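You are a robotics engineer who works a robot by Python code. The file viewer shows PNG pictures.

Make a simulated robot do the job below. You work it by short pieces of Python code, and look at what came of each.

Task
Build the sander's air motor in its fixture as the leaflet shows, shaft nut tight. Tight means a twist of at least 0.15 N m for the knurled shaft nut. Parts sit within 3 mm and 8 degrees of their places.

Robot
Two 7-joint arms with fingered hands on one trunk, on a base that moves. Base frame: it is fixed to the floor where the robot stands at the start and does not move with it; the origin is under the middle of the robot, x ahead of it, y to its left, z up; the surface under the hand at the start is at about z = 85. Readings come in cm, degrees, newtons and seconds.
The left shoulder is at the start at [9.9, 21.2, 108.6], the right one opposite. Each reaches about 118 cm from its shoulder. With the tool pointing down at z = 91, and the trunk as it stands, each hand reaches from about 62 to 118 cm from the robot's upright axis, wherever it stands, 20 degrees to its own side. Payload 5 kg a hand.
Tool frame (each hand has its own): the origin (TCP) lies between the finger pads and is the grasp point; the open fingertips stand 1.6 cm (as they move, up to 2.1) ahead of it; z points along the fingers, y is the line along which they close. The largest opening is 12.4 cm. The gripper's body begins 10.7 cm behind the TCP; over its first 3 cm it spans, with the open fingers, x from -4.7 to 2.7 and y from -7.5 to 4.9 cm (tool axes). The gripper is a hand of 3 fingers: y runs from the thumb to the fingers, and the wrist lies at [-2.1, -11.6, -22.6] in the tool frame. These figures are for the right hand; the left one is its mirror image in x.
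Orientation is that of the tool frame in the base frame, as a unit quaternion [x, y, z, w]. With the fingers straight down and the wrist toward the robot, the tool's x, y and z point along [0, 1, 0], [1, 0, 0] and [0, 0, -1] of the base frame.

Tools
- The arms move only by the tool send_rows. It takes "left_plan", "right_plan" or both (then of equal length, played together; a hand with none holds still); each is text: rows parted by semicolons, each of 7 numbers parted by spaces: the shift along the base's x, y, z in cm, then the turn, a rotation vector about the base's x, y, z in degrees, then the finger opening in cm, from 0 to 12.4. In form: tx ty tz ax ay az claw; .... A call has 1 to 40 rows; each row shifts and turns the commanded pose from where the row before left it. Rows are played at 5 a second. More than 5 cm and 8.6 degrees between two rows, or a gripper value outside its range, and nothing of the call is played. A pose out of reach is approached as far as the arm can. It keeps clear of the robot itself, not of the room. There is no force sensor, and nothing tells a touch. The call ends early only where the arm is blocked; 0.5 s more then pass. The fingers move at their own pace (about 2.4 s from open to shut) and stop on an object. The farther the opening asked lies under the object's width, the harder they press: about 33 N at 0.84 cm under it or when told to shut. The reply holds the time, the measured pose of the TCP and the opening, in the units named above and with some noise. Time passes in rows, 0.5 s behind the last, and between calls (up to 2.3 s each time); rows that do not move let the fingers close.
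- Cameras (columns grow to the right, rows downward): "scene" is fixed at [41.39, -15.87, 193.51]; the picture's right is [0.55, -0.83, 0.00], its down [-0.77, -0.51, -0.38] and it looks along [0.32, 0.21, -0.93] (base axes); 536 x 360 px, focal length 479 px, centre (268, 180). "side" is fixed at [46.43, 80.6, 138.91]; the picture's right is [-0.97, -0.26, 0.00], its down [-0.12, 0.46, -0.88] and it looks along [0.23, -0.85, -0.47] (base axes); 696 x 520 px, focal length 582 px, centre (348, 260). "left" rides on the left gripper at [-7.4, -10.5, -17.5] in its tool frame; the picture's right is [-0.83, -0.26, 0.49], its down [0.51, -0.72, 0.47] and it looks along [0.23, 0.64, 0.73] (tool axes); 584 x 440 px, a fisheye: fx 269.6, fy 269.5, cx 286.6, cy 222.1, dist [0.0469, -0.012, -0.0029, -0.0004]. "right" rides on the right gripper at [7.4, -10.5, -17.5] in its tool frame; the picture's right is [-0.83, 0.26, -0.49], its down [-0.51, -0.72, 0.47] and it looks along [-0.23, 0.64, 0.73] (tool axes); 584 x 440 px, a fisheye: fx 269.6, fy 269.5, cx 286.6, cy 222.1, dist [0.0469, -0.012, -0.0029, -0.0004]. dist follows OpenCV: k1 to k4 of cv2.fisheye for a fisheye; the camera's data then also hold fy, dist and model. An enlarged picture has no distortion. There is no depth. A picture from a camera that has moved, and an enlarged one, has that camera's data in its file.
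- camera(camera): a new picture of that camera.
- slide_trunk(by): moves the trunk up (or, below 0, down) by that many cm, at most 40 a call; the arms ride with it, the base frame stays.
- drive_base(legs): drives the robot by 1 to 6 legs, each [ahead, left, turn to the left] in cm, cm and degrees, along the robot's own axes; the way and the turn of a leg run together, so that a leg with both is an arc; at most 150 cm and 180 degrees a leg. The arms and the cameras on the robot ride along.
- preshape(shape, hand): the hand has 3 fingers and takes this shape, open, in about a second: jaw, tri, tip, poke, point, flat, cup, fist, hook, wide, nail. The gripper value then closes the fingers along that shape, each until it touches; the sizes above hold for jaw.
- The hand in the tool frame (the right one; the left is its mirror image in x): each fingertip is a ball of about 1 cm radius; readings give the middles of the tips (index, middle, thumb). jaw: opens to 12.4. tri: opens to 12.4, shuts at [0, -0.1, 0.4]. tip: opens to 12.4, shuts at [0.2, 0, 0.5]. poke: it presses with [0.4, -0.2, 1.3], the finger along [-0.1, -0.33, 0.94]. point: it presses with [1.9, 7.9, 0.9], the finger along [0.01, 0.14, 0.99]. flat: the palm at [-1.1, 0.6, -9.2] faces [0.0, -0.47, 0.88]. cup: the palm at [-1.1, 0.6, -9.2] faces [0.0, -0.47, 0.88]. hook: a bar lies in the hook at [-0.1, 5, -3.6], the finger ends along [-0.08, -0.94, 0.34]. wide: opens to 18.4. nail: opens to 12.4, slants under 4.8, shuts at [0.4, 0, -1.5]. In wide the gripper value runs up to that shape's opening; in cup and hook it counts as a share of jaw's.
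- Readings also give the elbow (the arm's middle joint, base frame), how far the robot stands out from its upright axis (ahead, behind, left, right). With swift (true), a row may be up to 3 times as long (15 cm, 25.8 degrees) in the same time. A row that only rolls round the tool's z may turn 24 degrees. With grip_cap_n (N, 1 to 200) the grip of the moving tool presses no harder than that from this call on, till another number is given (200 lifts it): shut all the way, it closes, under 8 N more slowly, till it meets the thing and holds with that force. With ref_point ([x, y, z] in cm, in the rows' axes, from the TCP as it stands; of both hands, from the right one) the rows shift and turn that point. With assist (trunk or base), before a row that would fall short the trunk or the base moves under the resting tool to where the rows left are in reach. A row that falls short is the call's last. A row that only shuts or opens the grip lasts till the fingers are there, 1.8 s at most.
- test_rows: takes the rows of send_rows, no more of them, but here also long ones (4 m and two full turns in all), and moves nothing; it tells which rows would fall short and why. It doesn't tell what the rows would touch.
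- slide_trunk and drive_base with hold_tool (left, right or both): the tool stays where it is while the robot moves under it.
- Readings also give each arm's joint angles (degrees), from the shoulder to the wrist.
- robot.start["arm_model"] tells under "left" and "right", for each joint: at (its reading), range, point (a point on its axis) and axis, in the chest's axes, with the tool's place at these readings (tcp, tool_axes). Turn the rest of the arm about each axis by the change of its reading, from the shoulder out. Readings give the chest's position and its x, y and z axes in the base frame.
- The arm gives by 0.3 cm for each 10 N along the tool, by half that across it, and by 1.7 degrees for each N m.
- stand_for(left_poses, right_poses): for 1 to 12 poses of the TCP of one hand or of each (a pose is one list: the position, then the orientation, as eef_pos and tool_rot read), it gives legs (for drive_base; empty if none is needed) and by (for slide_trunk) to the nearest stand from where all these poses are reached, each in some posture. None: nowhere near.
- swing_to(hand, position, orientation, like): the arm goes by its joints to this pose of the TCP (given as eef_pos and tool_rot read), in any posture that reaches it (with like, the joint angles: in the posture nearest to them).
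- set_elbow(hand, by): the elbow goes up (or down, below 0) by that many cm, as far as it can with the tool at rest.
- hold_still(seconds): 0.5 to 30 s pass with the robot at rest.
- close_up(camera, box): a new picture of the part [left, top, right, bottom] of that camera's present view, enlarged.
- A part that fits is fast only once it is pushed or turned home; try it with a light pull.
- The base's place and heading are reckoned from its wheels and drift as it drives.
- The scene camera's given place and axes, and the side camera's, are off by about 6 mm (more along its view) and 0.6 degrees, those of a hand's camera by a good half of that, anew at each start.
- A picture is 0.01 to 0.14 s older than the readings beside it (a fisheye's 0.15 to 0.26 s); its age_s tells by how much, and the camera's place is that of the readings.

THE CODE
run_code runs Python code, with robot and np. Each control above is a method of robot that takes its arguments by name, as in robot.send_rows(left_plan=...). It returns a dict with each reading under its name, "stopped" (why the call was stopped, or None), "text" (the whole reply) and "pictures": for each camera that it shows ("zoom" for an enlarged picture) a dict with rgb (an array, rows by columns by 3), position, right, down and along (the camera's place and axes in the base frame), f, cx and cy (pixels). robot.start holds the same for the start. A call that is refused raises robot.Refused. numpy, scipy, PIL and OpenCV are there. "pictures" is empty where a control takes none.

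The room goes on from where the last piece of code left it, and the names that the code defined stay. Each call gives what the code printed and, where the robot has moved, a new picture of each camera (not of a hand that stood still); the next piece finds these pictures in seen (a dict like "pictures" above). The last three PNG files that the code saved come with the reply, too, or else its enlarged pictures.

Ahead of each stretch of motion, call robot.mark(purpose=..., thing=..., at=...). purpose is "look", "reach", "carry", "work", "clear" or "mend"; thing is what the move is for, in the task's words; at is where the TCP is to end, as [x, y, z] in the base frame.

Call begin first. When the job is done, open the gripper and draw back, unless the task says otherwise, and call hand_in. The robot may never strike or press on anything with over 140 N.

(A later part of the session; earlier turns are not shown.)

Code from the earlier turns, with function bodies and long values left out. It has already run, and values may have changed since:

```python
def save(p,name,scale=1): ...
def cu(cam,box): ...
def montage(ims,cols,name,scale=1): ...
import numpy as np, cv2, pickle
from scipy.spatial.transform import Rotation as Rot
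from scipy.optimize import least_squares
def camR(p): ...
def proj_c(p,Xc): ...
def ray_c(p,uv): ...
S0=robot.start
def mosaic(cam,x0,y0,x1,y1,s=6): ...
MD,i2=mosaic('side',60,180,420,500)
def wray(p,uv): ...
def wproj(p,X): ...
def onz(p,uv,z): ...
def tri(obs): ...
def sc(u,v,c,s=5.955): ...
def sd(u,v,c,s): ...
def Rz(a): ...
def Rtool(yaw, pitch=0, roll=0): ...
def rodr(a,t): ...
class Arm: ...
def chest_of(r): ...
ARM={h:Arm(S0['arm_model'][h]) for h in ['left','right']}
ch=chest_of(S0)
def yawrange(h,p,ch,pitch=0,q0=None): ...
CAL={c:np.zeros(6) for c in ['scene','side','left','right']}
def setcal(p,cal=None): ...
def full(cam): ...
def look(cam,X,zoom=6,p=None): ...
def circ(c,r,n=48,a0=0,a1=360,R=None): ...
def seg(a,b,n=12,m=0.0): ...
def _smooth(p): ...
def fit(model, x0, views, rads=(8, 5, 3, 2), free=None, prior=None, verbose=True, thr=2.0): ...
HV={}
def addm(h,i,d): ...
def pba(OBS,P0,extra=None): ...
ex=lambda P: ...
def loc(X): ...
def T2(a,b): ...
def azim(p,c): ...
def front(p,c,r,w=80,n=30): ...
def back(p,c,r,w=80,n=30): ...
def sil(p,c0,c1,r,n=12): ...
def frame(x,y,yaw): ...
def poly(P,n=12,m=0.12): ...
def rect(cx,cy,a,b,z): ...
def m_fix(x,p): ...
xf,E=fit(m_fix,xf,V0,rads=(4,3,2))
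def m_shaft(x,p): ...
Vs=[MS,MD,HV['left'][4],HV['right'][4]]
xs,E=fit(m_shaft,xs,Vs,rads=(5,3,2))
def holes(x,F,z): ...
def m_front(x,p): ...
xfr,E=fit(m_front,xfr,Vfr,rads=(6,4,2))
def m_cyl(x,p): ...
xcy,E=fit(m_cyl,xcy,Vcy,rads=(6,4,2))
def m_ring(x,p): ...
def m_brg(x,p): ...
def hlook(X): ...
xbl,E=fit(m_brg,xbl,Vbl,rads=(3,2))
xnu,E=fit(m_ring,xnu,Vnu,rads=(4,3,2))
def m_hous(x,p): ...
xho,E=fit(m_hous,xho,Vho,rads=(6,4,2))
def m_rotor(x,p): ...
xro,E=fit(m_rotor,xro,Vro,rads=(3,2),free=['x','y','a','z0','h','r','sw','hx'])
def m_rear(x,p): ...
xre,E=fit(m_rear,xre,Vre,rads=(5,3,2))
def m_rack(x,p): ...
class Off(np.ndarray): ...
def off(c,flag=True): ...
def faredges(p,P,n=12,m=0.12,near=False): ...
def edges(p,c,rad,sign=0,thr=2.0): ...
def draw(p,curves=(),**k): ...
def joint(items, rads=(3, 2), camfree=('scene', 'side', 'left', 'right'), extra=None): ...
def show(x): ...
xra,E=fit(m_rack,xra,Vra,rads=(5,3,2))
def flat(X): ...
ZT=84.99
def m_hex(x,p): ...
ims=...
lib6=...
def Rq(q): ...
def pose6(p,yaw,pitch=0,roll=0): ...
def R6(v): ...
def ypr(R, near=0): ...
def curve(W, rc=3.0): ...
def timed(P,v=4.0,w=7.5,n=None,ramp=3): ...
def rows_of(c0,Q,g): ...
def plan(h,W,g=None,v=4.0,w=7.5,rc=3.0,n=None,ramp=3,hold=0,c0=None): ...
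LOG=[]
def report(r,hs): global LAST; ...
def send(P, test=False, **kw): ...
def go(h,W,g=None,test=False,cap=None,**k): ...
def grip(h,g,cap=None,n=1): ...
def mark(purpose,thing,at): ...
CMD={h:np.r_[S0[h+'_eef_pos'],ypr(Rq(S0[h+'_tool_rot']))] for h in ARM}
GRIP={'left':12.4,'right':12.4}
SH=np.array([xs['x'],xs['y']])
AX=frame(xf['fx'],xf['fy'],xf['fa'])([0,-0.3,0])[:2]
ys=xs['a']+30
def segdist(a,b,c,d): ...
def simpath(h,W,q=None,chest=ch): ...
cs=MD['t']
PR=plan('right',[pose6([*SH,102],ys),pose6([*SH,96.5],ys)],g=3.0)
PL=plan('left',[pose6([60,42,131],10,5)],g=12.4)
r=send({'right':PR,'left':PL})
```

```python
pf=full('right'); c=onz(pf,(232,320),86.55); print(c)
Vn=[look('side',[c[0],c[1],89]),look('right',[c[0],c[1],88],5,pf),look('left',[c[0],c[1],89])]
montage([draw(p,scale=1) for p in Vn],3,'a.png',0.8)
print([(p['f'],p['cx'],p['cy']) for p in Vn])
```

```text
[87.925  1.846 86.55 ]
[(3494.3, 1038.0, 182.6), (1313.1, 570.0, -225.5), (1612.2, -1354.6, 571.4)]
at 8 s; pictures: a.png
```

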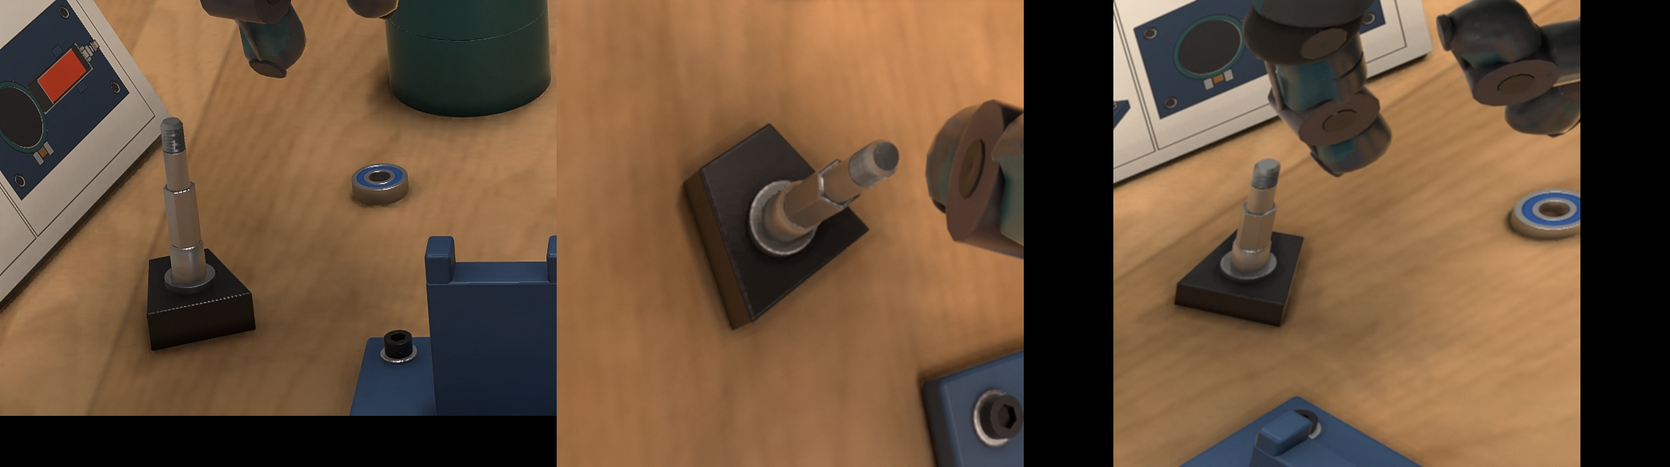

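```python
X,e=tri([(Vn[0],np.array([172,121])/0.8),(Vn[1],np.array([885-556.8,157])/0.8),(Vn[2],np.array([1267-1113.6,164])/0.8)]); print(X,e)
print(onz(Vn[0],np.array([172,121])/0.8,93.1),onz(Vn[1],np.array([885-556.8,157])/0.8,93.1),onz(Vn[2],np.array([1267-1113.6,164])/0.8,93.1))
for p in Vn:
    x=dict(xs); x['x'],x['y']=X[:2]
    x,E=fit(m_shaft,x,[p],rads=(14,8,4,2),free=['x','y','a'])
xs2=dict(xs); xs2['x'],xs2['y']=X[:2]; xs2,E=fit(m_shaft,xs2,Vn,rads=(14,8,4,2),free=['x','y','a'])
VB=[look('right',[xbl['x'],xbl['y'],85.3],6,pf),look('right',[xho['x'],xho['y'],90],5,pf),look('right',[79,6,87],5,pf),look('right',[74,18,87],5,pf),look('right',[xfr['x'],xfr['y'],86],6,pf)]
fit(m_brg,xbl,VB[:1],rads=(14,8,4,2),free=['x','y']);fit(m_hous,xho,VB[1:2],rads=(14,8,4,2),free=['x','y','a']);fit(m_fix,xf,VB[2:4],rads=(14,8,4,2),free=['fx','fy','fa']);fit(m_front,xfr,VB[4:],rads=(14,8,4,2),free=['x','y','a'])
montage([draw(p,m_shaft(xs2,p),scale=0.75) for p in Vn[:2]]+[draw(VB[0],m_brg(xbl,VB[0]),scale=0.75),draw(VB[1],m_hous(xho,VB[1]),scale=0.75),draw(VB[2],m_fix(xf,VB[2]),scale=0.75),draw(VB[4],m_front(xfr,VB[4]),scale=0.75)],3,'a.png')
def cam_in_tool(p,r,h):
    R=Rq(r[h+'_tool_rot']); return (np.array(p['position'])-r[h+'_eef_pos'])@R, R.T@camR(p)
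print(cam_in_tool(S0['pictures']['right'],S0,'right'),cam_in_tool(pf,LAST,'right'))
print(ARM['right'].fk(LAST['right_joint angles'],chest_of(LAST))[0],LAST['right_eef_pos'],LAST['chest axes'],LAST['robot x, y, heading'])
```

```text
[89.571  3.198 93.779] [1.357473597660827, 1.4723326023541303, 0.2706836600448856]
[90.728  3.688 93.1  ] [88.152  1.81  93.1  ] [89.834  3.099 93.1  ]
x=89.747(0.010) y=3.021(0.014) a=-142.095(1.086) | n 28 med 0.11
x=89.848(0.008) y=3.325(0.007) a=-137.223(0.374) | n 24 med 0.75
x=89.776(0.006) y=3.098(0.006) a=-141.765(0.376) | n 107 med 0.30
x=89.776(0.004) y=3.096(0.003) a=-142.194(0.372) | n 170 med 0.46
x=87.985(0.007) y=-6.649(0.007) | n 53 med 0.99
x=88.131(0.004) y=-16.284(0.003) a=17.401(0.199) | n 146 med 0.20
fx=73.877(0.004) fy=18.309(0.009) fa=15.931(0.041) | n 54 med 0.68
x=78.192(0.005) y=-23.698(0.005) a=-165.492(0.174) | n 128 med 0.24
(array([  7.385, -10.56 , -17.27 ]), array([[-0.831, -0.505, -0.234],
       [ 0.259, -0.722,  0.641],
       [-0.493,  0.472,  0.731]])) (array([  7.505, -10.753, -17.431]), array([[-0.83 , -0.507, -0.233],
       [ 0.261, -0.722,  0.641],
       [-0.494,  0.471,  0.731]]))
[86.607 -0.16  96.274] [86.41, -0.22, 96.36] [[0.8062, 0.0, -0.5916], [0.0, 1.0, 0.0], [0.5916, 0.0, 0.8062]] [0.06, 0.16, -0.3]
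at 8 s; pictures: a.png
```

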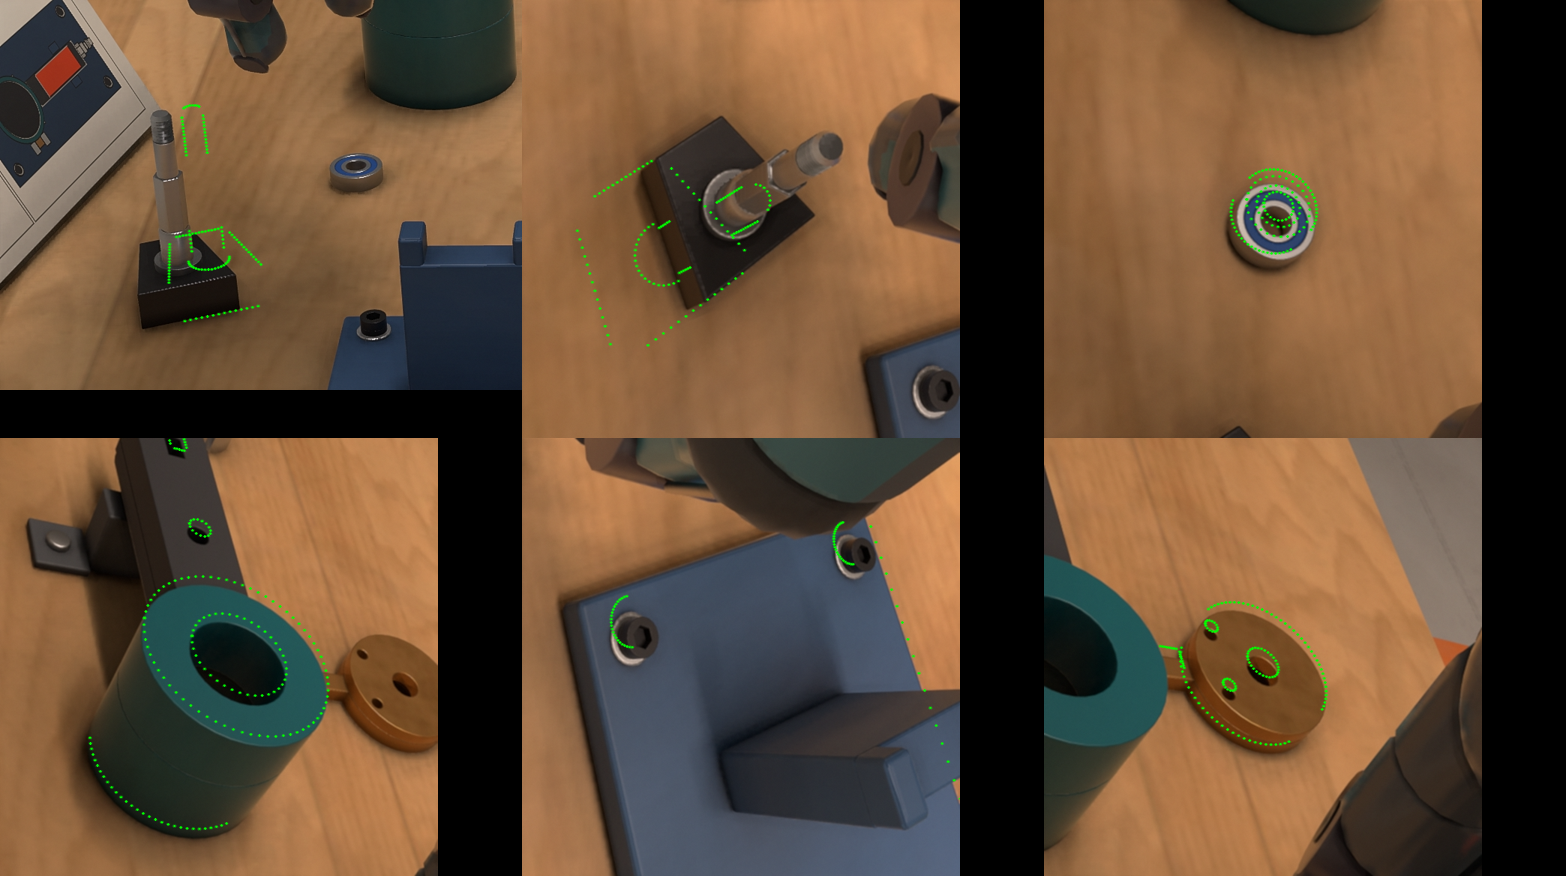

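```python
r=robot.hold_still(seconds=1.0); report(r,['right'])
pf=full('right'); print(cam_in_tool(pf,LAST,'right')[0],ARM['right'].fk(LAST['right_joint angles'],chest_of(LAST))[0])
c=[90.5,3.7]
Vn=[look('side',[c[0],c[1],89]),look('right',[c[0],c[1],88],4,pf),look('left',[c[0],c[1],89])]
montage([draw(p,scale=1) for p in Vn],3,'a.png',0.8)
VB=[look('right',[xbl['x'],xbl['y'],85.3],6,pf),look('right',[xho['x'],xho['y'],90],5,pf),look('right',[79,6,87],5,pf),look('right',[74,18,87],5,pf),look('right',[xfr['x'],xfr['y'],86],6,pf)]
_=fit(m_brg,xbl,VB[:1],rads=(14,8,4,2),free=['x','y']),fit(m_hous,xho,VB[1:2],rads=(14,8,4,2),free=['x','y','a']),fit(m_fix,xf,VB[2:4],rads=(14,8,4,2),free=['fx','fy','fa']),fit(m_front,xfr,VB[4:],rads=(14,8,4,2),free=['x','y','a'])
```

```text
right t 8.8 pose [  86.42   -0.23   96.4  -108.64    0.09    0.13] err [-0.11 -0.09 -0.1   0.03  0.09  0.13] w 2.83 stop None
   q [147.7, -0.8, -120.7, 53.3, -71.1, 113.6, -28.5] tips [[0.09, 2.46, 0.64], [-1.34, -0.44, -5.59], [0.1, -2.59, 0.32]] chest [8.4, -0.02, 109.49]
[  7.505 -10.753 -17.391] [86.602 -0.155 96.277]
x=87.980(0.006) y=-6.660(0.009) | n 56 med 1.06
x=88.138(0.006) y=-16.359(0.007) a=17.667(0.150) | n 102 med 0.66
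fx=73.924(0.007) fy=18.421(0.003) fa=16.220(0.034) | n 87 med 0.32
x=78.235(0.006) y=-23.671(0.007) a=-165.461(0.183) | n 134 med 0.38
at 9 s; pictures: scene, side, a.png
```

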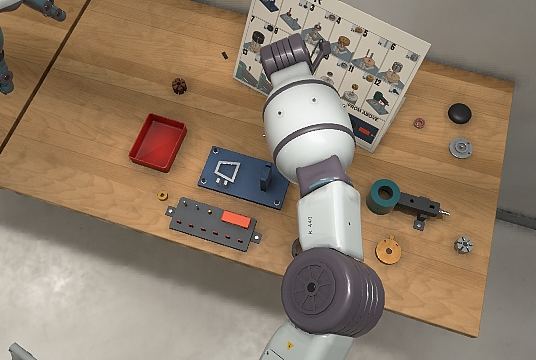

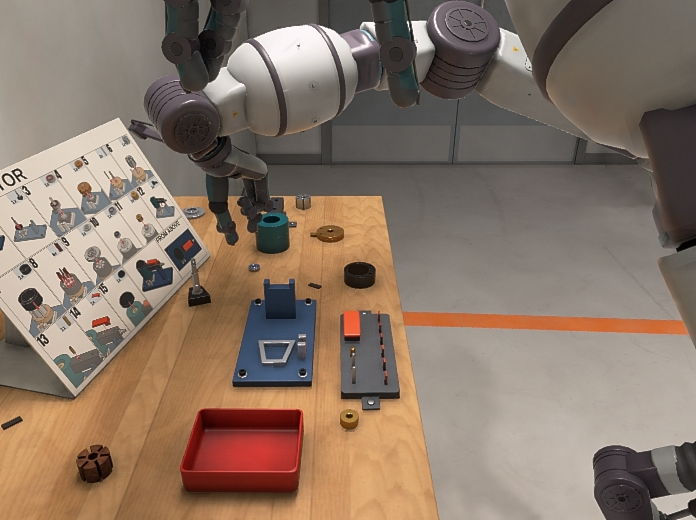

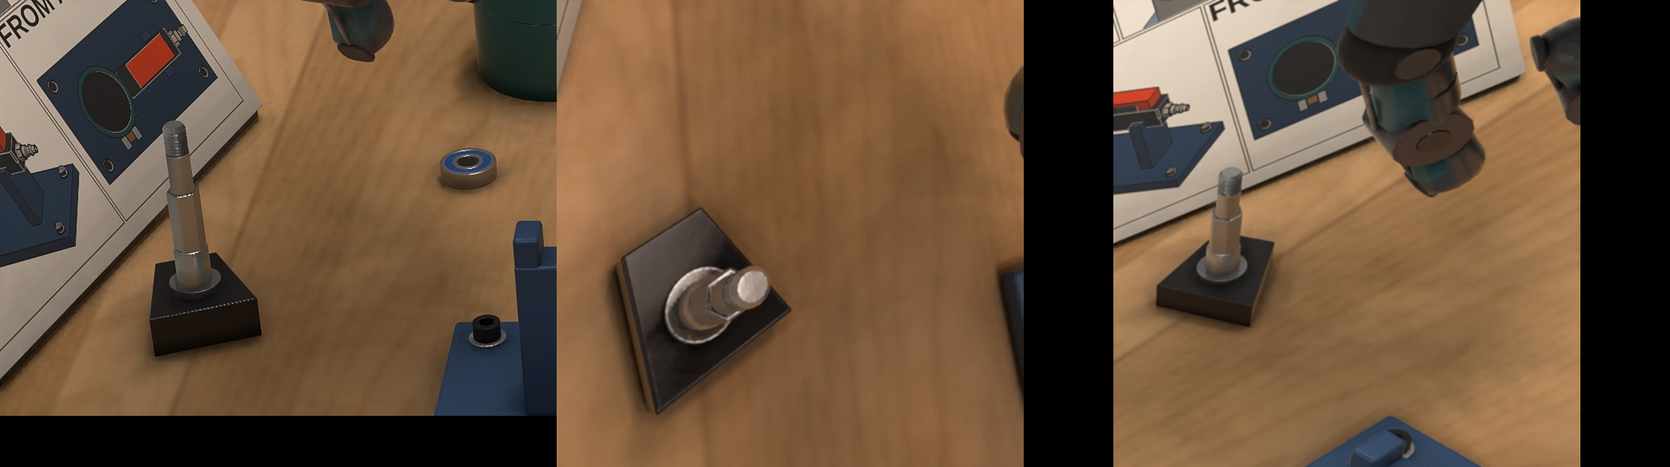

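```python
lib7 = r'''
POSES=[]
def resect(items,rads=(14,8,4,2),sig=(.4,.4,.4,.5,.5,.5),store=True,verbose=True,also=()):
    # items: (model,x,views); all views from one camera pose. Fits that pose.
    views={id(p):p for it in items for p in it[2]}; p0=next(iter(views.values())); R0,t0=p0['R'].copy(),p0['t'].copy(); v=np.zeros(6); sig=np.array(sig)
    def setv(v):
        R=R0@Rot.from_rotvec(np.radians(v[3:])).as_matrix(); t=t0+v[:3]
        for p in list(views.values())+list(also): p['R']=R; p['t']=t
    for rad in rads:
        E=[]
        for j,(m,x,vs) in enumerate(items):
            for p in vs:
                for c in m(x,p):
                    i,mm,n,b=edges(p,c,rad)
                    if len(i): E.append((p,np.asarray(c)[i],mm,n,j))
        def res(v):
            setv(v); return np.concatenate([((wproj(p,c)-m)*n).sum(1) for p,c,m,n,j in E]+[v/sig*0.5])
        s=least_squares(res,v,loss='cauchy',f_scale=max(0.5,rad/4)); v=s.x; r=res(v)
    jj=np.concatenate([[j]*len(c) for p,c,m,n,j in E]); r=r[:-6]
    cov=np.linalg.inv(s.jac.T@s.jac)
    if verbose: print('resect dt',v[:3],'drot',R0@v[3:],'sd',np.sqrt(np.diag(cov))*0.7,'med',[(int((jj==j).sum()),round(float(np.median(np.abs(r[jj==j]))),2)) for j in np.unique(jj)])
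    rec=dict(cam=p0['cam'],Rn=camR(p0),tn=np.array(p0['position']),R=p0['R'].copy(),t=p0['t'].copy(),cov=cov,r=LOG[-1] if LOG else None)
    if store: POSES.append(rec)
    return rec
'''
open('lib7.py','w').write(lib7); exec(lib7)
for h in ('left','right'):
    p=HV[h][0]; POSES.append(dict(cam=h,Rn=camR(p),tn=np.array(p['position']),R=p['R'].copy(),t=p['t'].copy(),cov=np.diag([.01,.01,.01,.02,.02,.02])**2,r={k:v for k,v in S0.items() if k!='pictures'}))
c=onz(Vn[0],np.array([174,125])/0.8,93.1); print(c)
xs2=dict(xs); xs2['x'],xs2['y']=c[:2]; xs2,E=fit(m_shaft,xs2,Vn[:1],rads=(10,6,4,2),free=['x','y','a'])
_=fit(m_shaft,xs2,Vn[2:],rads=(10,6,4,2),free=['x','y','a'])
VB+=[look('right',[xre['x'],xre['y'],85.5],6,pf),look('right',[xro['x'],xro['y'],86],6,pf),look('right',[62,9,87],5,pf)]
rec=resect([(m_brg,xbl,VB[:1]),(m_hous,xho,VB[1:2]),(m_fix,xf,VB[2:4]),(m_front,xfr,VB[4:5]),(m_rear,xre,VB[5:6]),(m_rotor,xro,VB[6:7]),(m_rack,xra,VB[7:8]),(m_shaft,xs2,Vn[1:2])],rads=(20,14,8,4,2),also=[pf])
montage([draw(Vn[1],m_shaft(xs2,Vn[1]),scale=0.6)]+[draw(p,m(x,p),scale=0.6) for p,m,x in zip(VB[1:],[m_hous,m_fix,m_fix,m_front,m_rear,m_rotor,m_rack],[xho,xf,xf,xfr,xre,xro,xra])],4,'a.png')
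```

```text
[92.942  5.787 93.1  ]
x=92.933(0.005) y=5.836(0.007) a=-142.540(0.243) | n 110 med 0.15
x=92.928(0.007) y=6.024(0.005) a=-142.325(0.418) | n 112 med 0.32
resect dt [ 0.002 -0.42   0.012] drot [-0.089  0.028 -0.096] sd [0.004 0.005 0.004 0.007 0.007 0.003] med [(126, 0.53), (169, 0.3), (87, 0.29), (132, 0.2), (156, 0.32), (158, 0.47), (95, 0.27), (115, 0.9)]
at 9 s; pictures: a.png
```

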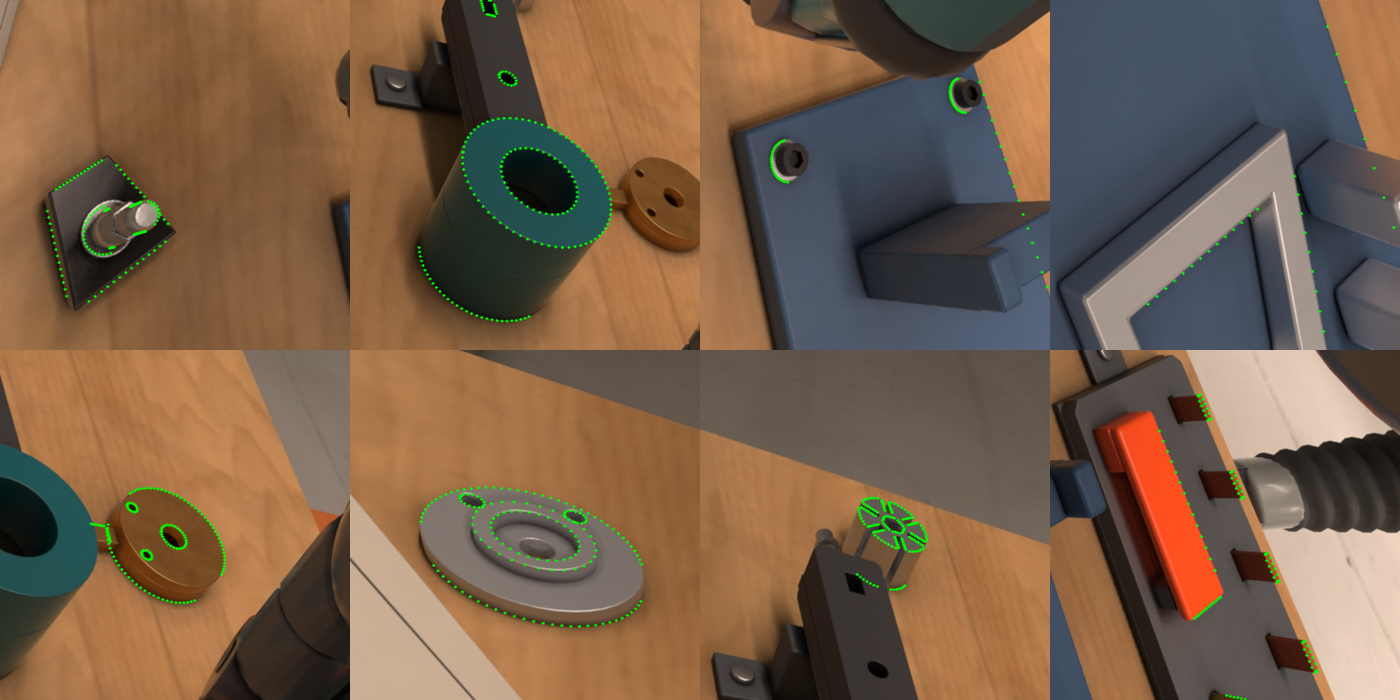

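```python
def ball(p,c,r=1.0,n=40,a0=0,a1=360):
    d=np.array(c)-p['t']; L=np.linalg.norm(d); d/=L; u=np.cross(d,[0,0,1.]); u/=np.linalg.norm(u); v=np.cross(d,u)
    a=np.radians(np.linspace(a0,a1,n))[:,None]; k=r/L
    return c-d*r*k+r*np.sqrt(1-k*k)*(np.cos(a)*u+np.sin(a)*v)
def tips(r,h): return np.array(r[h+'_fingertips'])@Rq(r[h+'_tool_rot']).T+r[h+'_eef_pos']
tp=tips(LAST,'right'); c=np.array(LAST['right_eef_pos'])
VT=[look('side',c),look('right',c,5,pf),look('left',c)]
VT[1]['R'],VT[1]['t']=rec['R'],rec['t']
montage([draw(p,[ball(p,tp[0]),ball(p,tp[2])],X=c,half=(200,170),scale=1.3,gain=1.5) for p in VT],3,'a.png')
```

```text
at 9 s; pictures: a.png
```

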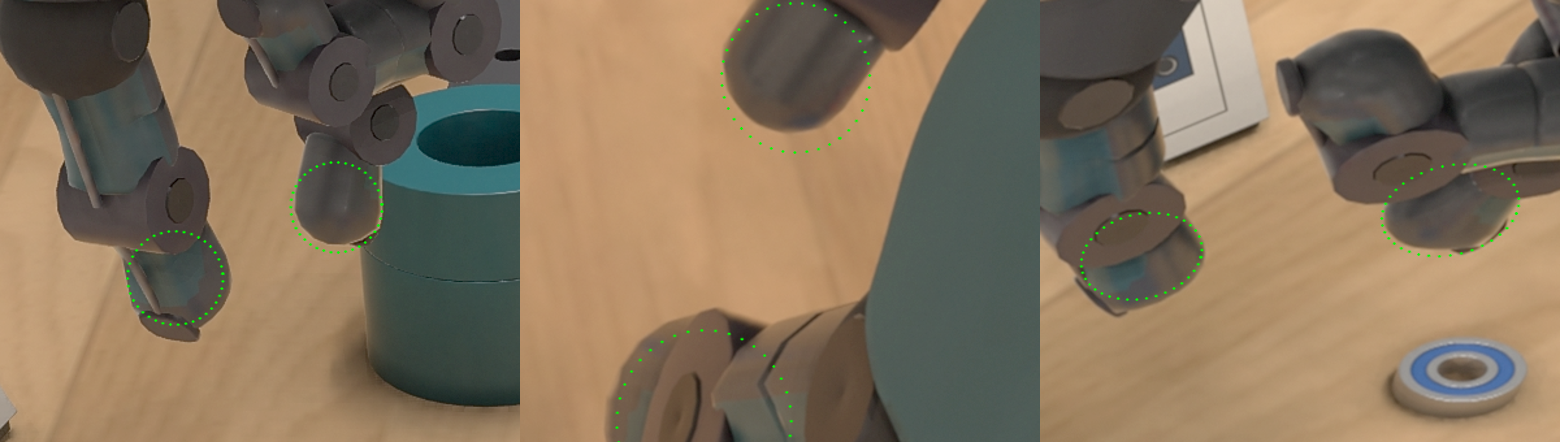

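```python
SH=np.array([xs2['x'],xs2['y']]); ys=xs2['a']+30
tgt=np.r_[SH,90.5]+[0.11,0.29,0.05]-Rtool(ys)@[0.1,0,0]
mark('mend','shaft',tgt)
r=go('right',[pose6([*tgt[:2],96.5],ys),pose6(tgt,ys)],v=2.0,rc=2.0,hold=2)
pf=full('right'); c=np.array(LAST['right_eef_pos']); tp=tips(LAST,'right')
VT=[look('side',c-[0,0,1.5]),look('right',c-[0,0,1.5],5,pf),look('left',c)]
montage([draw(p,[ball(p,tp[0]),ball(p,tp[2])]+m_shaft(xs2,p),X=c-[0,0,1.5],half=(200,230),scale=1.3,gain=1.5) for p in VT],3,'a.png')
```

```text
right t 10.5 pose [  91.26    4.29   96.27 -111.79   -0.27    0.18] err [-1.69 -1.87  5.72  0.75 -0.27  0.18] w 2.83 stop None
   q [140.4, -18.4, -141.8, 18.4, -57.4, 115.9, -44.5] tips [[0.09, 2.46, 0.64], [-1.34, -0.44, -5.59], [0.1, -2.59, 0.32]] chest [8.27, -0.1, 110.04]
   ['right hand out of reach, approached as far as the arm can: row 6 (row 6: joint 3, 6 at its end (1 is at the shoulder); short by 1.4 cm and 1.0 degrees)', "right joints allow a turn about the tool's z of: [0.0, -150.0]"]
at 11 s; pictures: scene, right, side, a.png
```

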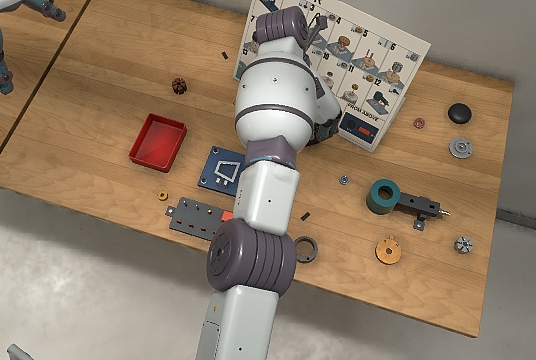

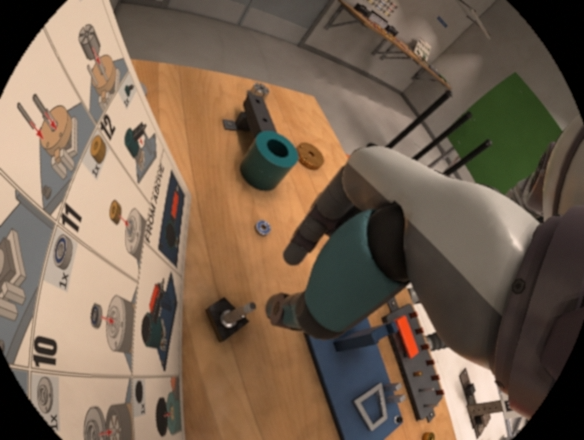

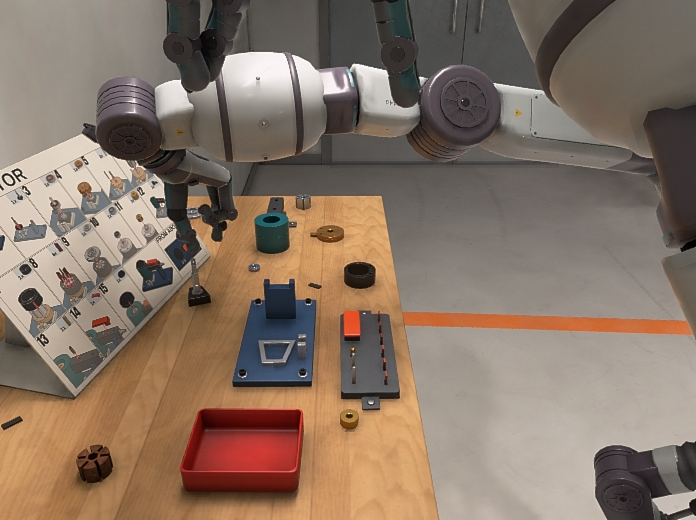

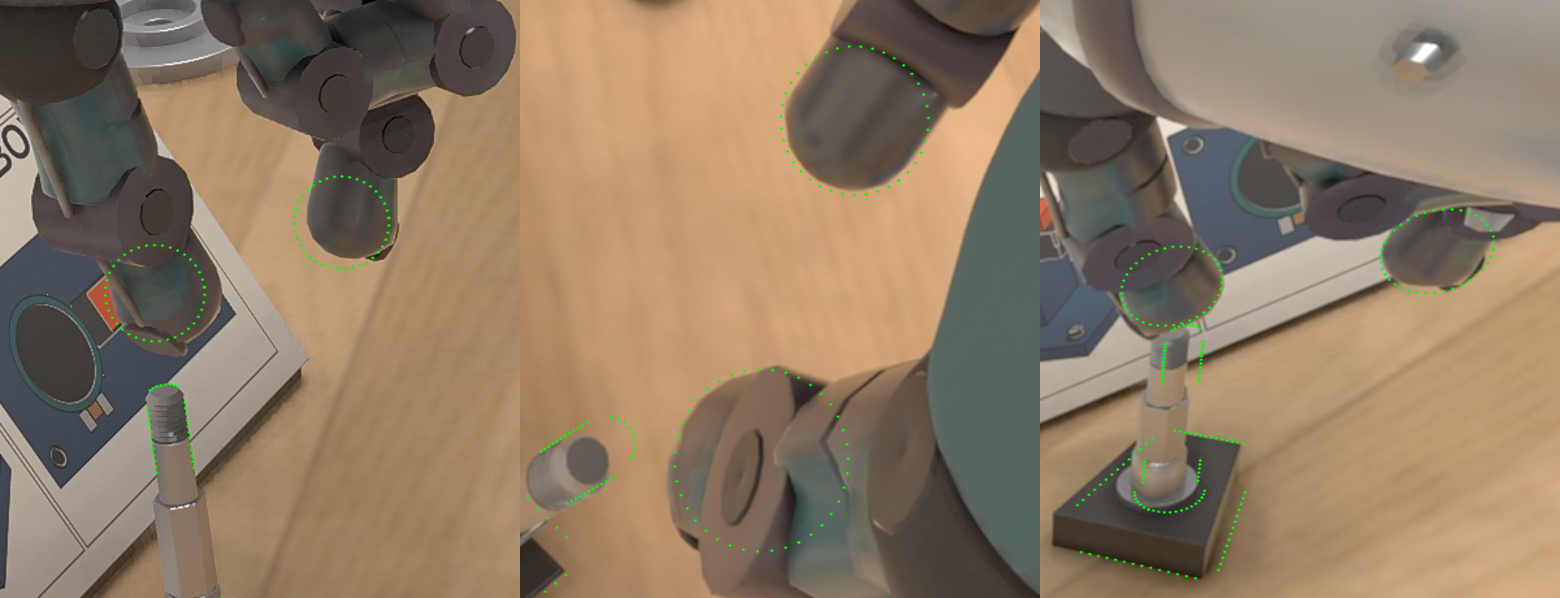

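```python
def resync(h):
    CMD[h]=np.r_[LAST[h+'_eef_pos'],ypr(Rq(LAST[h+'_tool_rot']),CMD[h][3])]
resync('right'); print(tips(LAST,'right'))
r=robot.test_rows(right_plan='0 0 0 0 0 0 3'); print(r['text'])
for roll in (8,12,16):
    R=Rtool(ys,0,roll); print(roll,'wrist',tgt+R@[-2.1,-11.6,-22.6])
    go('right',[pose6([*tgt[:2],96.5],ys,0,roll),pose6(tgt,ys,0,roll),pose6([*tgt[:2],96],ys,0,roll),pose6([*AX,98],46.08,0,roll),pose6([*AX,91.7],46.08,0,roll)],test=True,v=5,w=10)
def P7(p,yaw,pitch=0,roll=0): return [float(a) for a in np.r_[p,Rot.from_matrix(Rtool(yaw,pitch,roll)).as_quat()]]
for name,ps in dict(red=[P7([112.2,-15,86.7],-10),P7([112.2,-15,95],-10)],rear=[P7([111.6,-26.7,86.7],-50),P7([111.6,-26.7,95],-50)],rear2=[P7([111.6,-26.7,86.7],10),P7([111.6,-26.7,95],10)],cap=[P7([120,-22.5,86.7],-10),P7([120,-22.5,92],-10)]).items():
    print(name,robot.stand_for(right_poses=ps)['text'])
```

```text
[[ 90.433   1.974  95.619]
 [ 90.153   5.178 101.858]
 [ 92.316   6.659  95.962]]
every row is in reach
right fingertips at the last pose, as now bent (base frame): [[90.4, 2.1, 95.6], [90.1, 5.3, 101.8], [92.1, 6.9, 95.9]]
8 wrist [ 92.571  18.881 112.638]
22 rows: every row is in reach
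right fingertips at the last pose, as now bent (base frame): [[75.5, 19.8, 91.0], [75.1, 16.2, 96.9], [72.1, 16.0, 91.3]]
12 wrist [ 91.16   19.467 112.22 ]
23 rows: every row is in reach
right fingertips at the last pose, as now bent (base frame): [[75.6, 19.9, 91.0], [75.5, 15.9, 96.8], [72.2, 16.1, 91.3]]
16 wrist [ 89.779  20.04  111.696]
23 rows: every row is in reach
right fingertips at the last pose, as now bent (base frame): [[75.4, 19.9, 91.0], [75.6, 15.6, 96.6], [72.0, 16.0, 91.3]]
red legs: [[22.5, 0.0, 0.0]]
by: 0.0
rear legs: [[22.5, 0.0, 0.0]]
by: 0.0
rear2 legs: [[22.5, 0.0, 0.0]]
by: 0.0
cap legs: [[30.0, 0.0, 0.0]]
by: 0.0
at 11 s; pictures: scene, side
```

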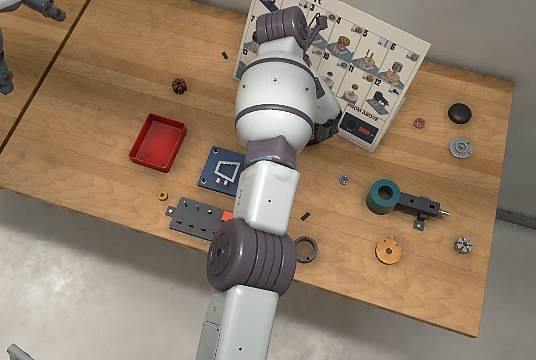

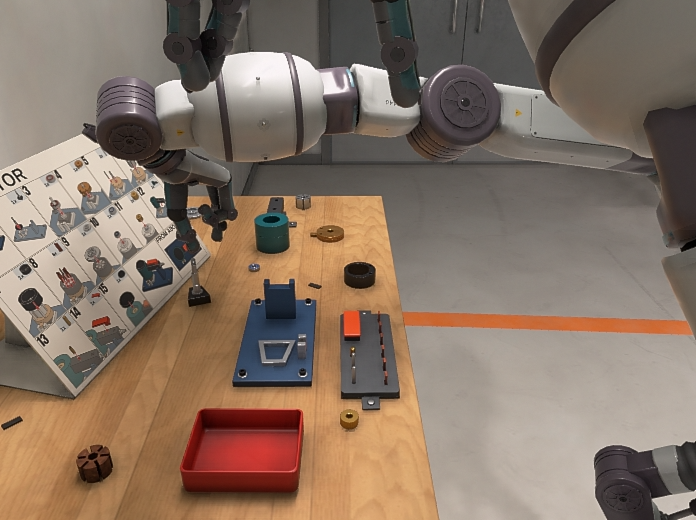

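```python
lib8 = r'''
def send(P,test=False,check=True,**kw):
    n=max(len(Q) for Q,g in P.values()); T={}
    for h,(Q,g) in P.items():
        k=n-len(Q); Q=np.r_[Q,np.repeat(Q[-1:],k,0)]; g=np.r_[g,np.repeat(g[-1:],k)]; T[h]=(Q,g,rows_of(CMD[h],Q,g))
    moving=any(np.abs(t[0]-CMD[h]).max()>1.0 for h,t in T.items())
    if test or (check and moving):
        if n>40:
            idx=np.unique(np.linspace(0,n-1,40).round().astype(int)); TT={h:rows_of(CMD[h],t[0][idx],t[1][idx]) for h,t in T.items()}
        else: TT={h:t[2] for h,t in T.items()}
        r=robot.test_rows(**{h+'_plan':';'.join(t) for h,t in TT.items()})
        ok=r['text'].startswith('every row is in reach')
        if test: print(n,'rows:','ok' if ok else r['text']); return ok
        if not ok: raise RuntimeError(r['text'])
    for a in range(0,n,40):
        r=robot.send_rows(**{h+'_plan':';'.join(t[2][a:a+40]) for h,t in T.items()},**kw)
        for h,t in T.items():
            k=min(a+40,n)-1; CMD[h]=t[0][k].copy(); GRIP[h]=float(t[1][k])
        bad=r['stopped'] or 'out of reach' in r['text']
        if bad: break
    report(r,list(P))
    if bad:
        for h in P: resync(h)
        raise RuntimeError('stopped short')
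    return r
'''
open('lib8.py','w').write(lib8); exec(lib8)
R=Rtool(ys,0,12); tgt=np.r_[SH,90.0]+[0.1,0.2,0.0]-R@[0.12,0,0.48]
mark('reach','shaft',tgt)
r=go('right',[pose6([*tgt[:2],96.0],ys,0,12),pose6(tgt,ys,0,12)],v=2.0,w=6,rc=1.5,hold=2)
pf=full('right'); c=np.array(LAST['right_eef_pos']); tp=tips(LAST,'right')
VT=[look('side',c-[0,0,1.5]),look('right',c-[0,0,1.5],5,pf),look('left',c)]
montage([draw(p,[ball(p,tp[0]),ball(p,tp[2])]+m_shaft(xs2,p),X=c-[0,0,1.5],half=(200,230),scale=1.3,gain=1.5) for p in VT],3,'a.png')
```

```text
right t 13.1 pose [  92.8     6.34   90.45 -112.37   -0.04   12.04] err [-0.03  0.22  0.01  0.17 -0.04  0.04] w 2.83 stop None
   q [136.8, -14.8, -122.2, 29.7, -81.8, 110.5, -27.7] tips [[0.09, 2.46, 0.64], [-1.34, -0.44, -5.59], [0.1, -2.59, 0.32]] chest [8.3, -0.01, 109.98]
   ["right joints allow a turn about the tool's z of: [10.0, -160.0]"]
at 13 s; pictures: scene, right, side, a.png
```

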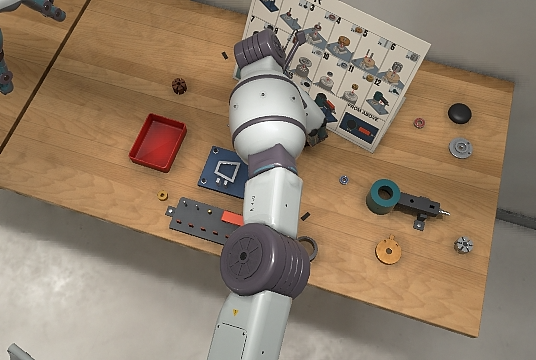

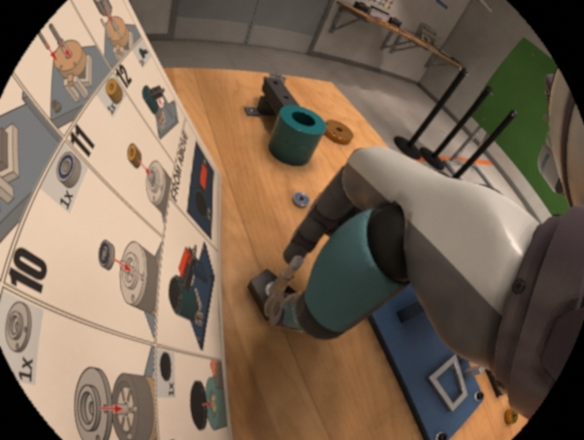

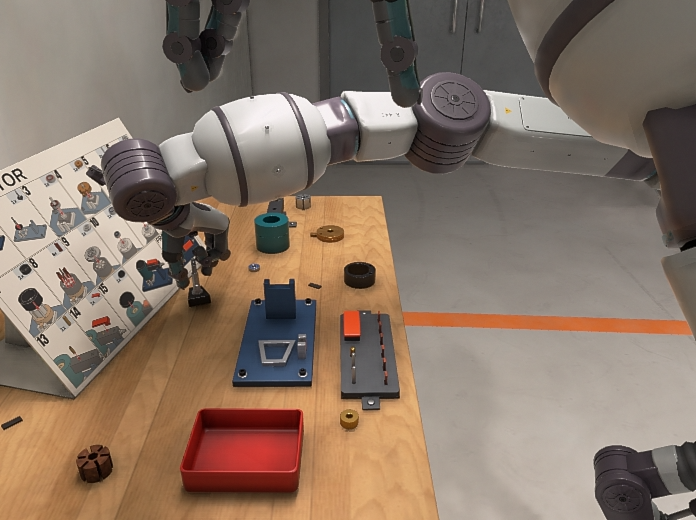

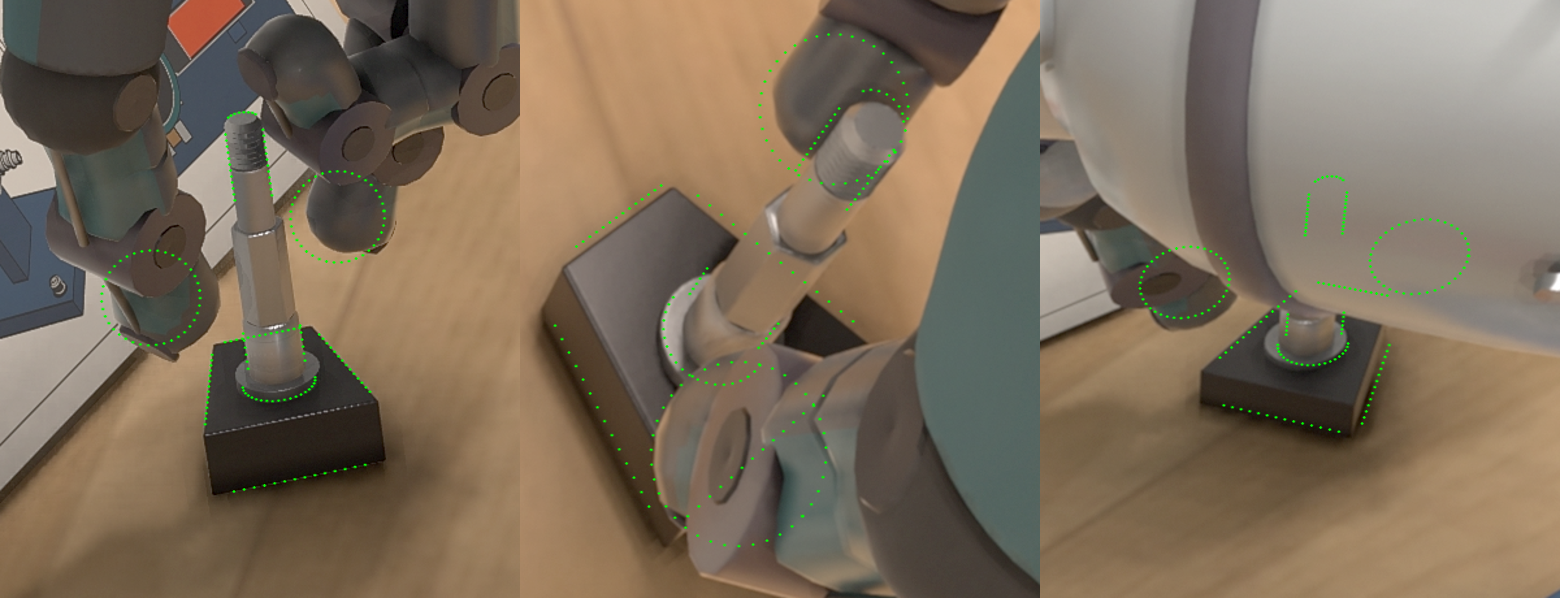

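```python
VB=[look('right',[xbl['x'],xbl['y'],85.3],6,pf),look('right',[xho['x'],xho['y'],90],6,pf),look('right',[74,18,87],5,pf),look('right',[xfr['x'],xfr['y'],86],6,pf)]
rec=resect([(m_brg,xbl,VB[:1]),(m_hous,xho,VB[1:2]),(m_fix,xf,VB[2:3]),(m_front,xfr,VB[3:4]),(m_shaft,xs2,VT[1:2])],rads=(20,14,8,4,2),also=[pf])
print('given cam in tool',cam_in_tool(pf,LAST,'right')[0],'true cam - eef',(rec['t']-LAST['right_eef_pos'])@Rq(LAST['right_tool_rot']), 'FK-eef',ARM['right'].fk(LAST['right_joint angles'],chest_of(LAST))[0]-LAST['right_eef_pos'])
Rt=Rq(LAST['right_tool_rot'])
def tiparc(p,c,r,axis,w=75):
    # silhouette arc of a fingertip ball on the side that 'axis' points to
    d=c-p['t']; d/=np.linalg.norm(d); u=np.cross(d,[0,0,1.]); u/=np.linalg.norm(u); v=np.cross(d,u); a=np.degrees(np.arctan2(axis@v,axis@u))
    return ball(p,c,r,30,a-w,a+w)
def m_tip(x,p): return [tiparc(p,np.array([x['x'],x['y'],x['z']]),x['r'],Rt@[0,-0.6,0.8],x['w'])]
xt=dict(x=tp[0][0]-0.25,y=tp[0][1]-0.1,z=tp[0][2]+0.1,r=0.95,w=95)
xt,E=fit(m_tip,xt,VT[:2],rads=(12,8,4,2),free=['x','y','z','r'])
ti=np.array([xt['x'],xt['y'],xt['z']]); print('tip true-reading',ti-tp[0],'in tool',(ti-tp[0])@Rt)
print('cam in tool (by tip)',(rec['t']-ti)@Rt+LAST['right_fingertips'][0])
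montage([draw(p,m_tip(xt,p)+m_shaft(xs2,p),X=c-[0,0,1.5],half=(200,230),scale=1.3,gain=1.5) for p in VT[:2]],3,'a.png')
```

```text
resect dt [ 0.059 -0.132 -0.013] drot [-0.11   0.094 -0.143] sd [0.006 0.005 0.006 0.007 0.014 0.007] med [(114, 0.23), (162, 0.27), (95, 0.25), (125, 0.33), (92, 0.61)]
given cam in tool [  7.411 -10.278 -17.461] true cam - eef [  7.501 -10.245 -17.346] FK-eef [ 0.028 -0.04  -0.055]
x=91.906(0.008) y=3.660(0.010) z=89.842(0.012) r=0.938(0.008) | n 52 med 0.36
tip true-reading [-0.163 -0.321  0.001] in tool [-0.028  0.359 -0.008]
cam in tool (by tip) [  7.528 -10.604 -17.338]
at 13 s; pictures: a.png
```

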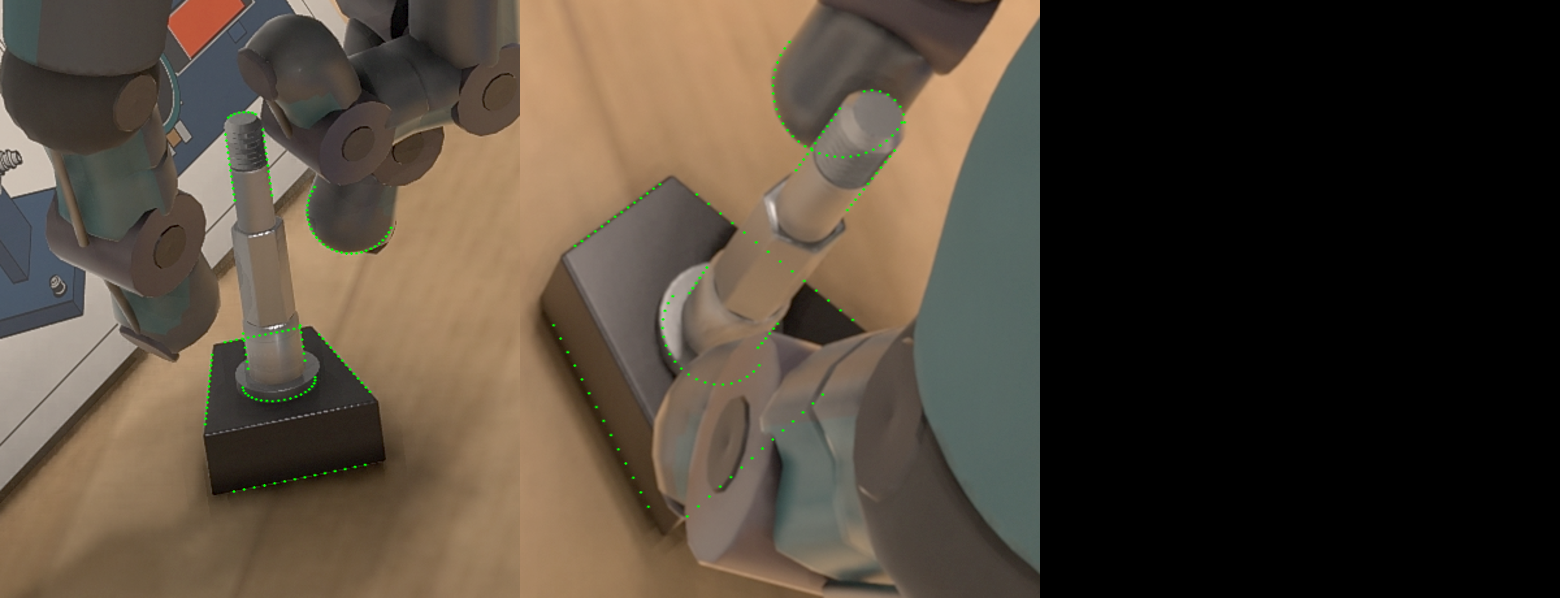

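```python
XCAM={'right':np.array([7.53,-10.60,-17.34])}
RCAM={'right':np.array([[-0.8303,0.2603,-0.4928],[-0.506,-0.722,0.472],[-0.2327,0.6416,0.7309]]).T}
u,_,vt=np.linalg.svd(RCAM['right']); RCAM['right']=u@vt@Rot.from_rotvec(np.radians(CAL['right'][3:])).as_matrix()
def truetool(rec,h='right'):
    R=rec['R']@RCAM[h].T; return rec['t']-R@XCAM[h],R
pT,RT=truetool(rec); print(pT,ypr(RT,ys))
r=grip('right',0,cap=20)
VT=[look('side',c-[0,0,1.5]),look('right',c-[0,0,1.5],5)]
x3,E=fit(m_shaft,xs2,VT[:1],rads=(8,4,2),free=['x','y','a'])
montage([draw(p,m_shaft(xs2,p) if p is VT[0] else [],X=c-[0,0,1.5],half=(200,230),scale=1.3,gain=1.5) for p in VT[:2]],3,'a.png')
```

```text
[92.612  6.022 90.46 ] [-112.454    0.01    12.02 ]
right t 15.0 pose [  92.83    6.33   90.43 -112.51    0.06   12.07] err [-0.    0.21 -0.01  0.03  0.06  0.07] w 0.28 stop None
   q [136.7, -14.9, -122.3, 29.5, -81.8, 110.5, -27.8] tips [[0.78, -0.08, 0.12], [-1.3, -0.55, -6.53], [-0.54, -0.31, -0.11]] chest [8.29, -0.01, 109.98]
   ["right joints allow a turn about the tool's z of: [10.0, -160.0]"]
x=92.808(0.017) y=6.075(0.027) a=-48031.998(1.664) | n 32 med 0.87
at 15 s; pictures: scene, right, side, a.png
```

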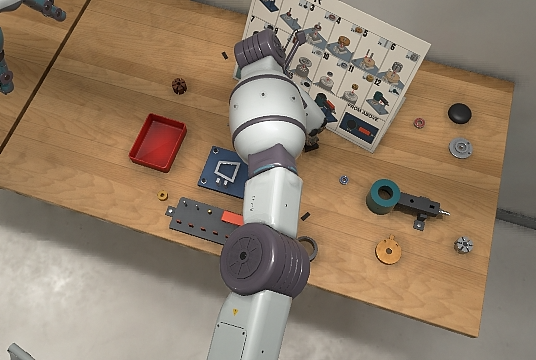

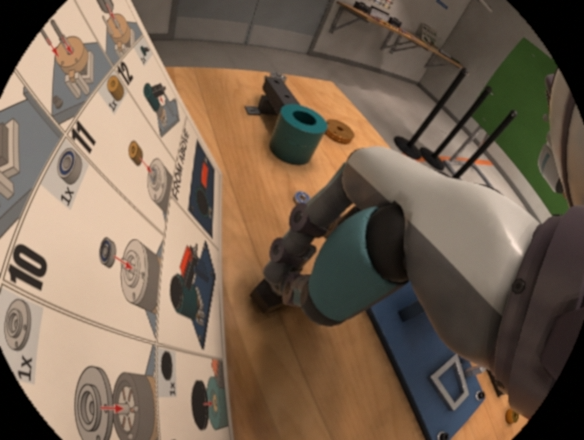

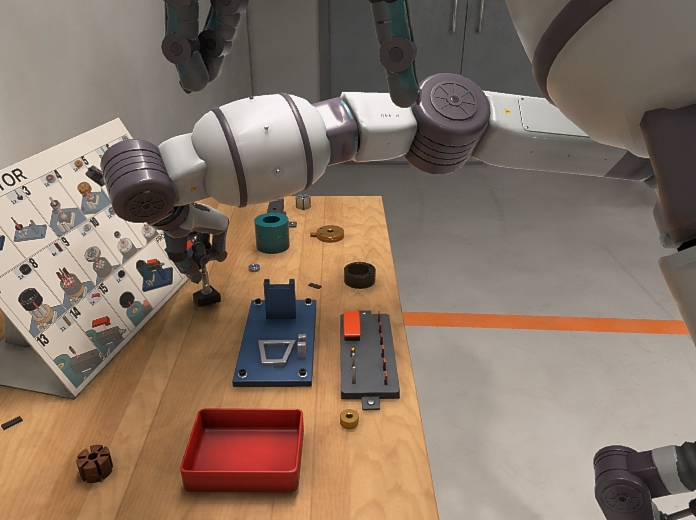

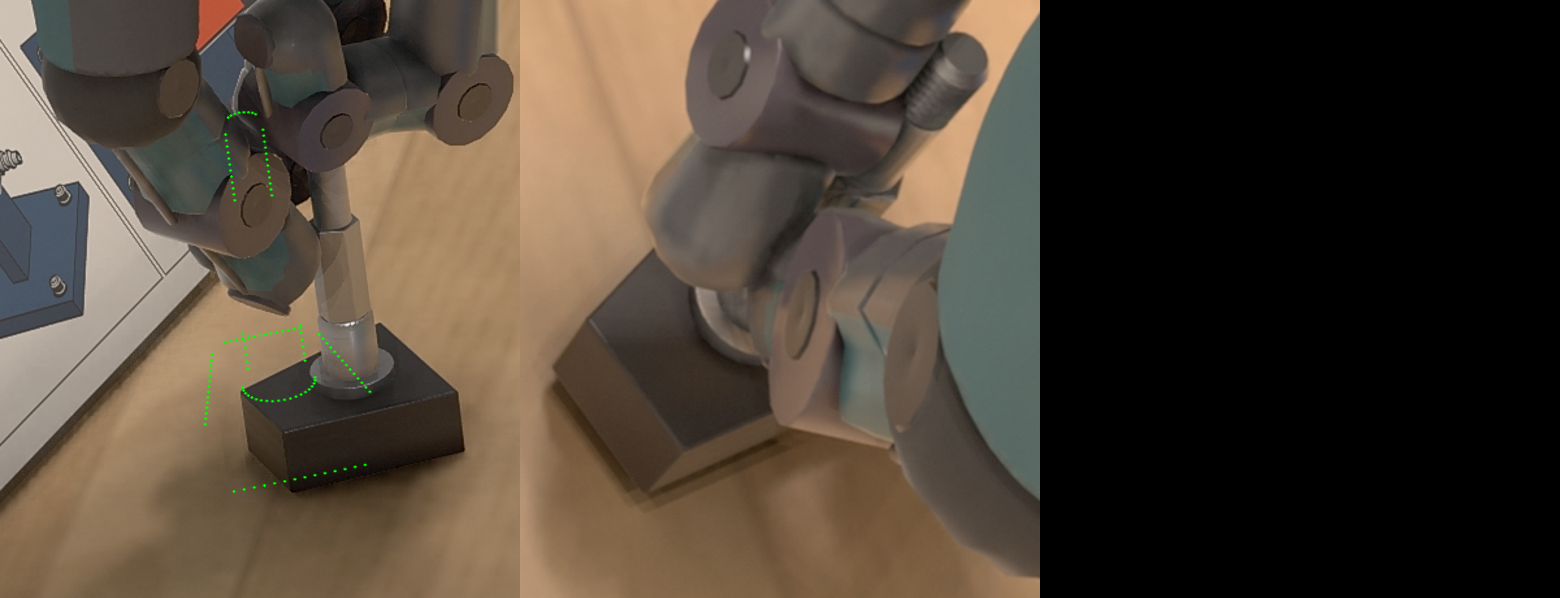

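```python
mark('mend','shaft',CMD['right'])
r=grip('right',4.5,n=3)
pf=full('right')
VT=[look('side',c-[0,0,1.5]),look('right',c-[0,0,3],4,pf)]
montage([draw(p,scale=1,gain=1.5) for p in VT[:2]],2,'a.png')
```

```text
right t 16.5 pose [  92.82    6.34   90.44 -112.51    0.06   12.07] err [-0.01  0.22 -0.    0.03  0.06  0.07] w 4.53 stop None
   q [136.7, -14.9, -122.3, 29.5, -81.8, 110.6, -27.8] tips [[0.02, 3.35, 0.48], [-1.22, -0.41, -5.63], [0.1, -3.31, 0.31]] chest [8.3, -0.01, 109.98]
   ["right joints allow a turn about the tool's z of: [10.0, -160.0]"]
at 17 s; pictures: scene, right, side, a.png
```

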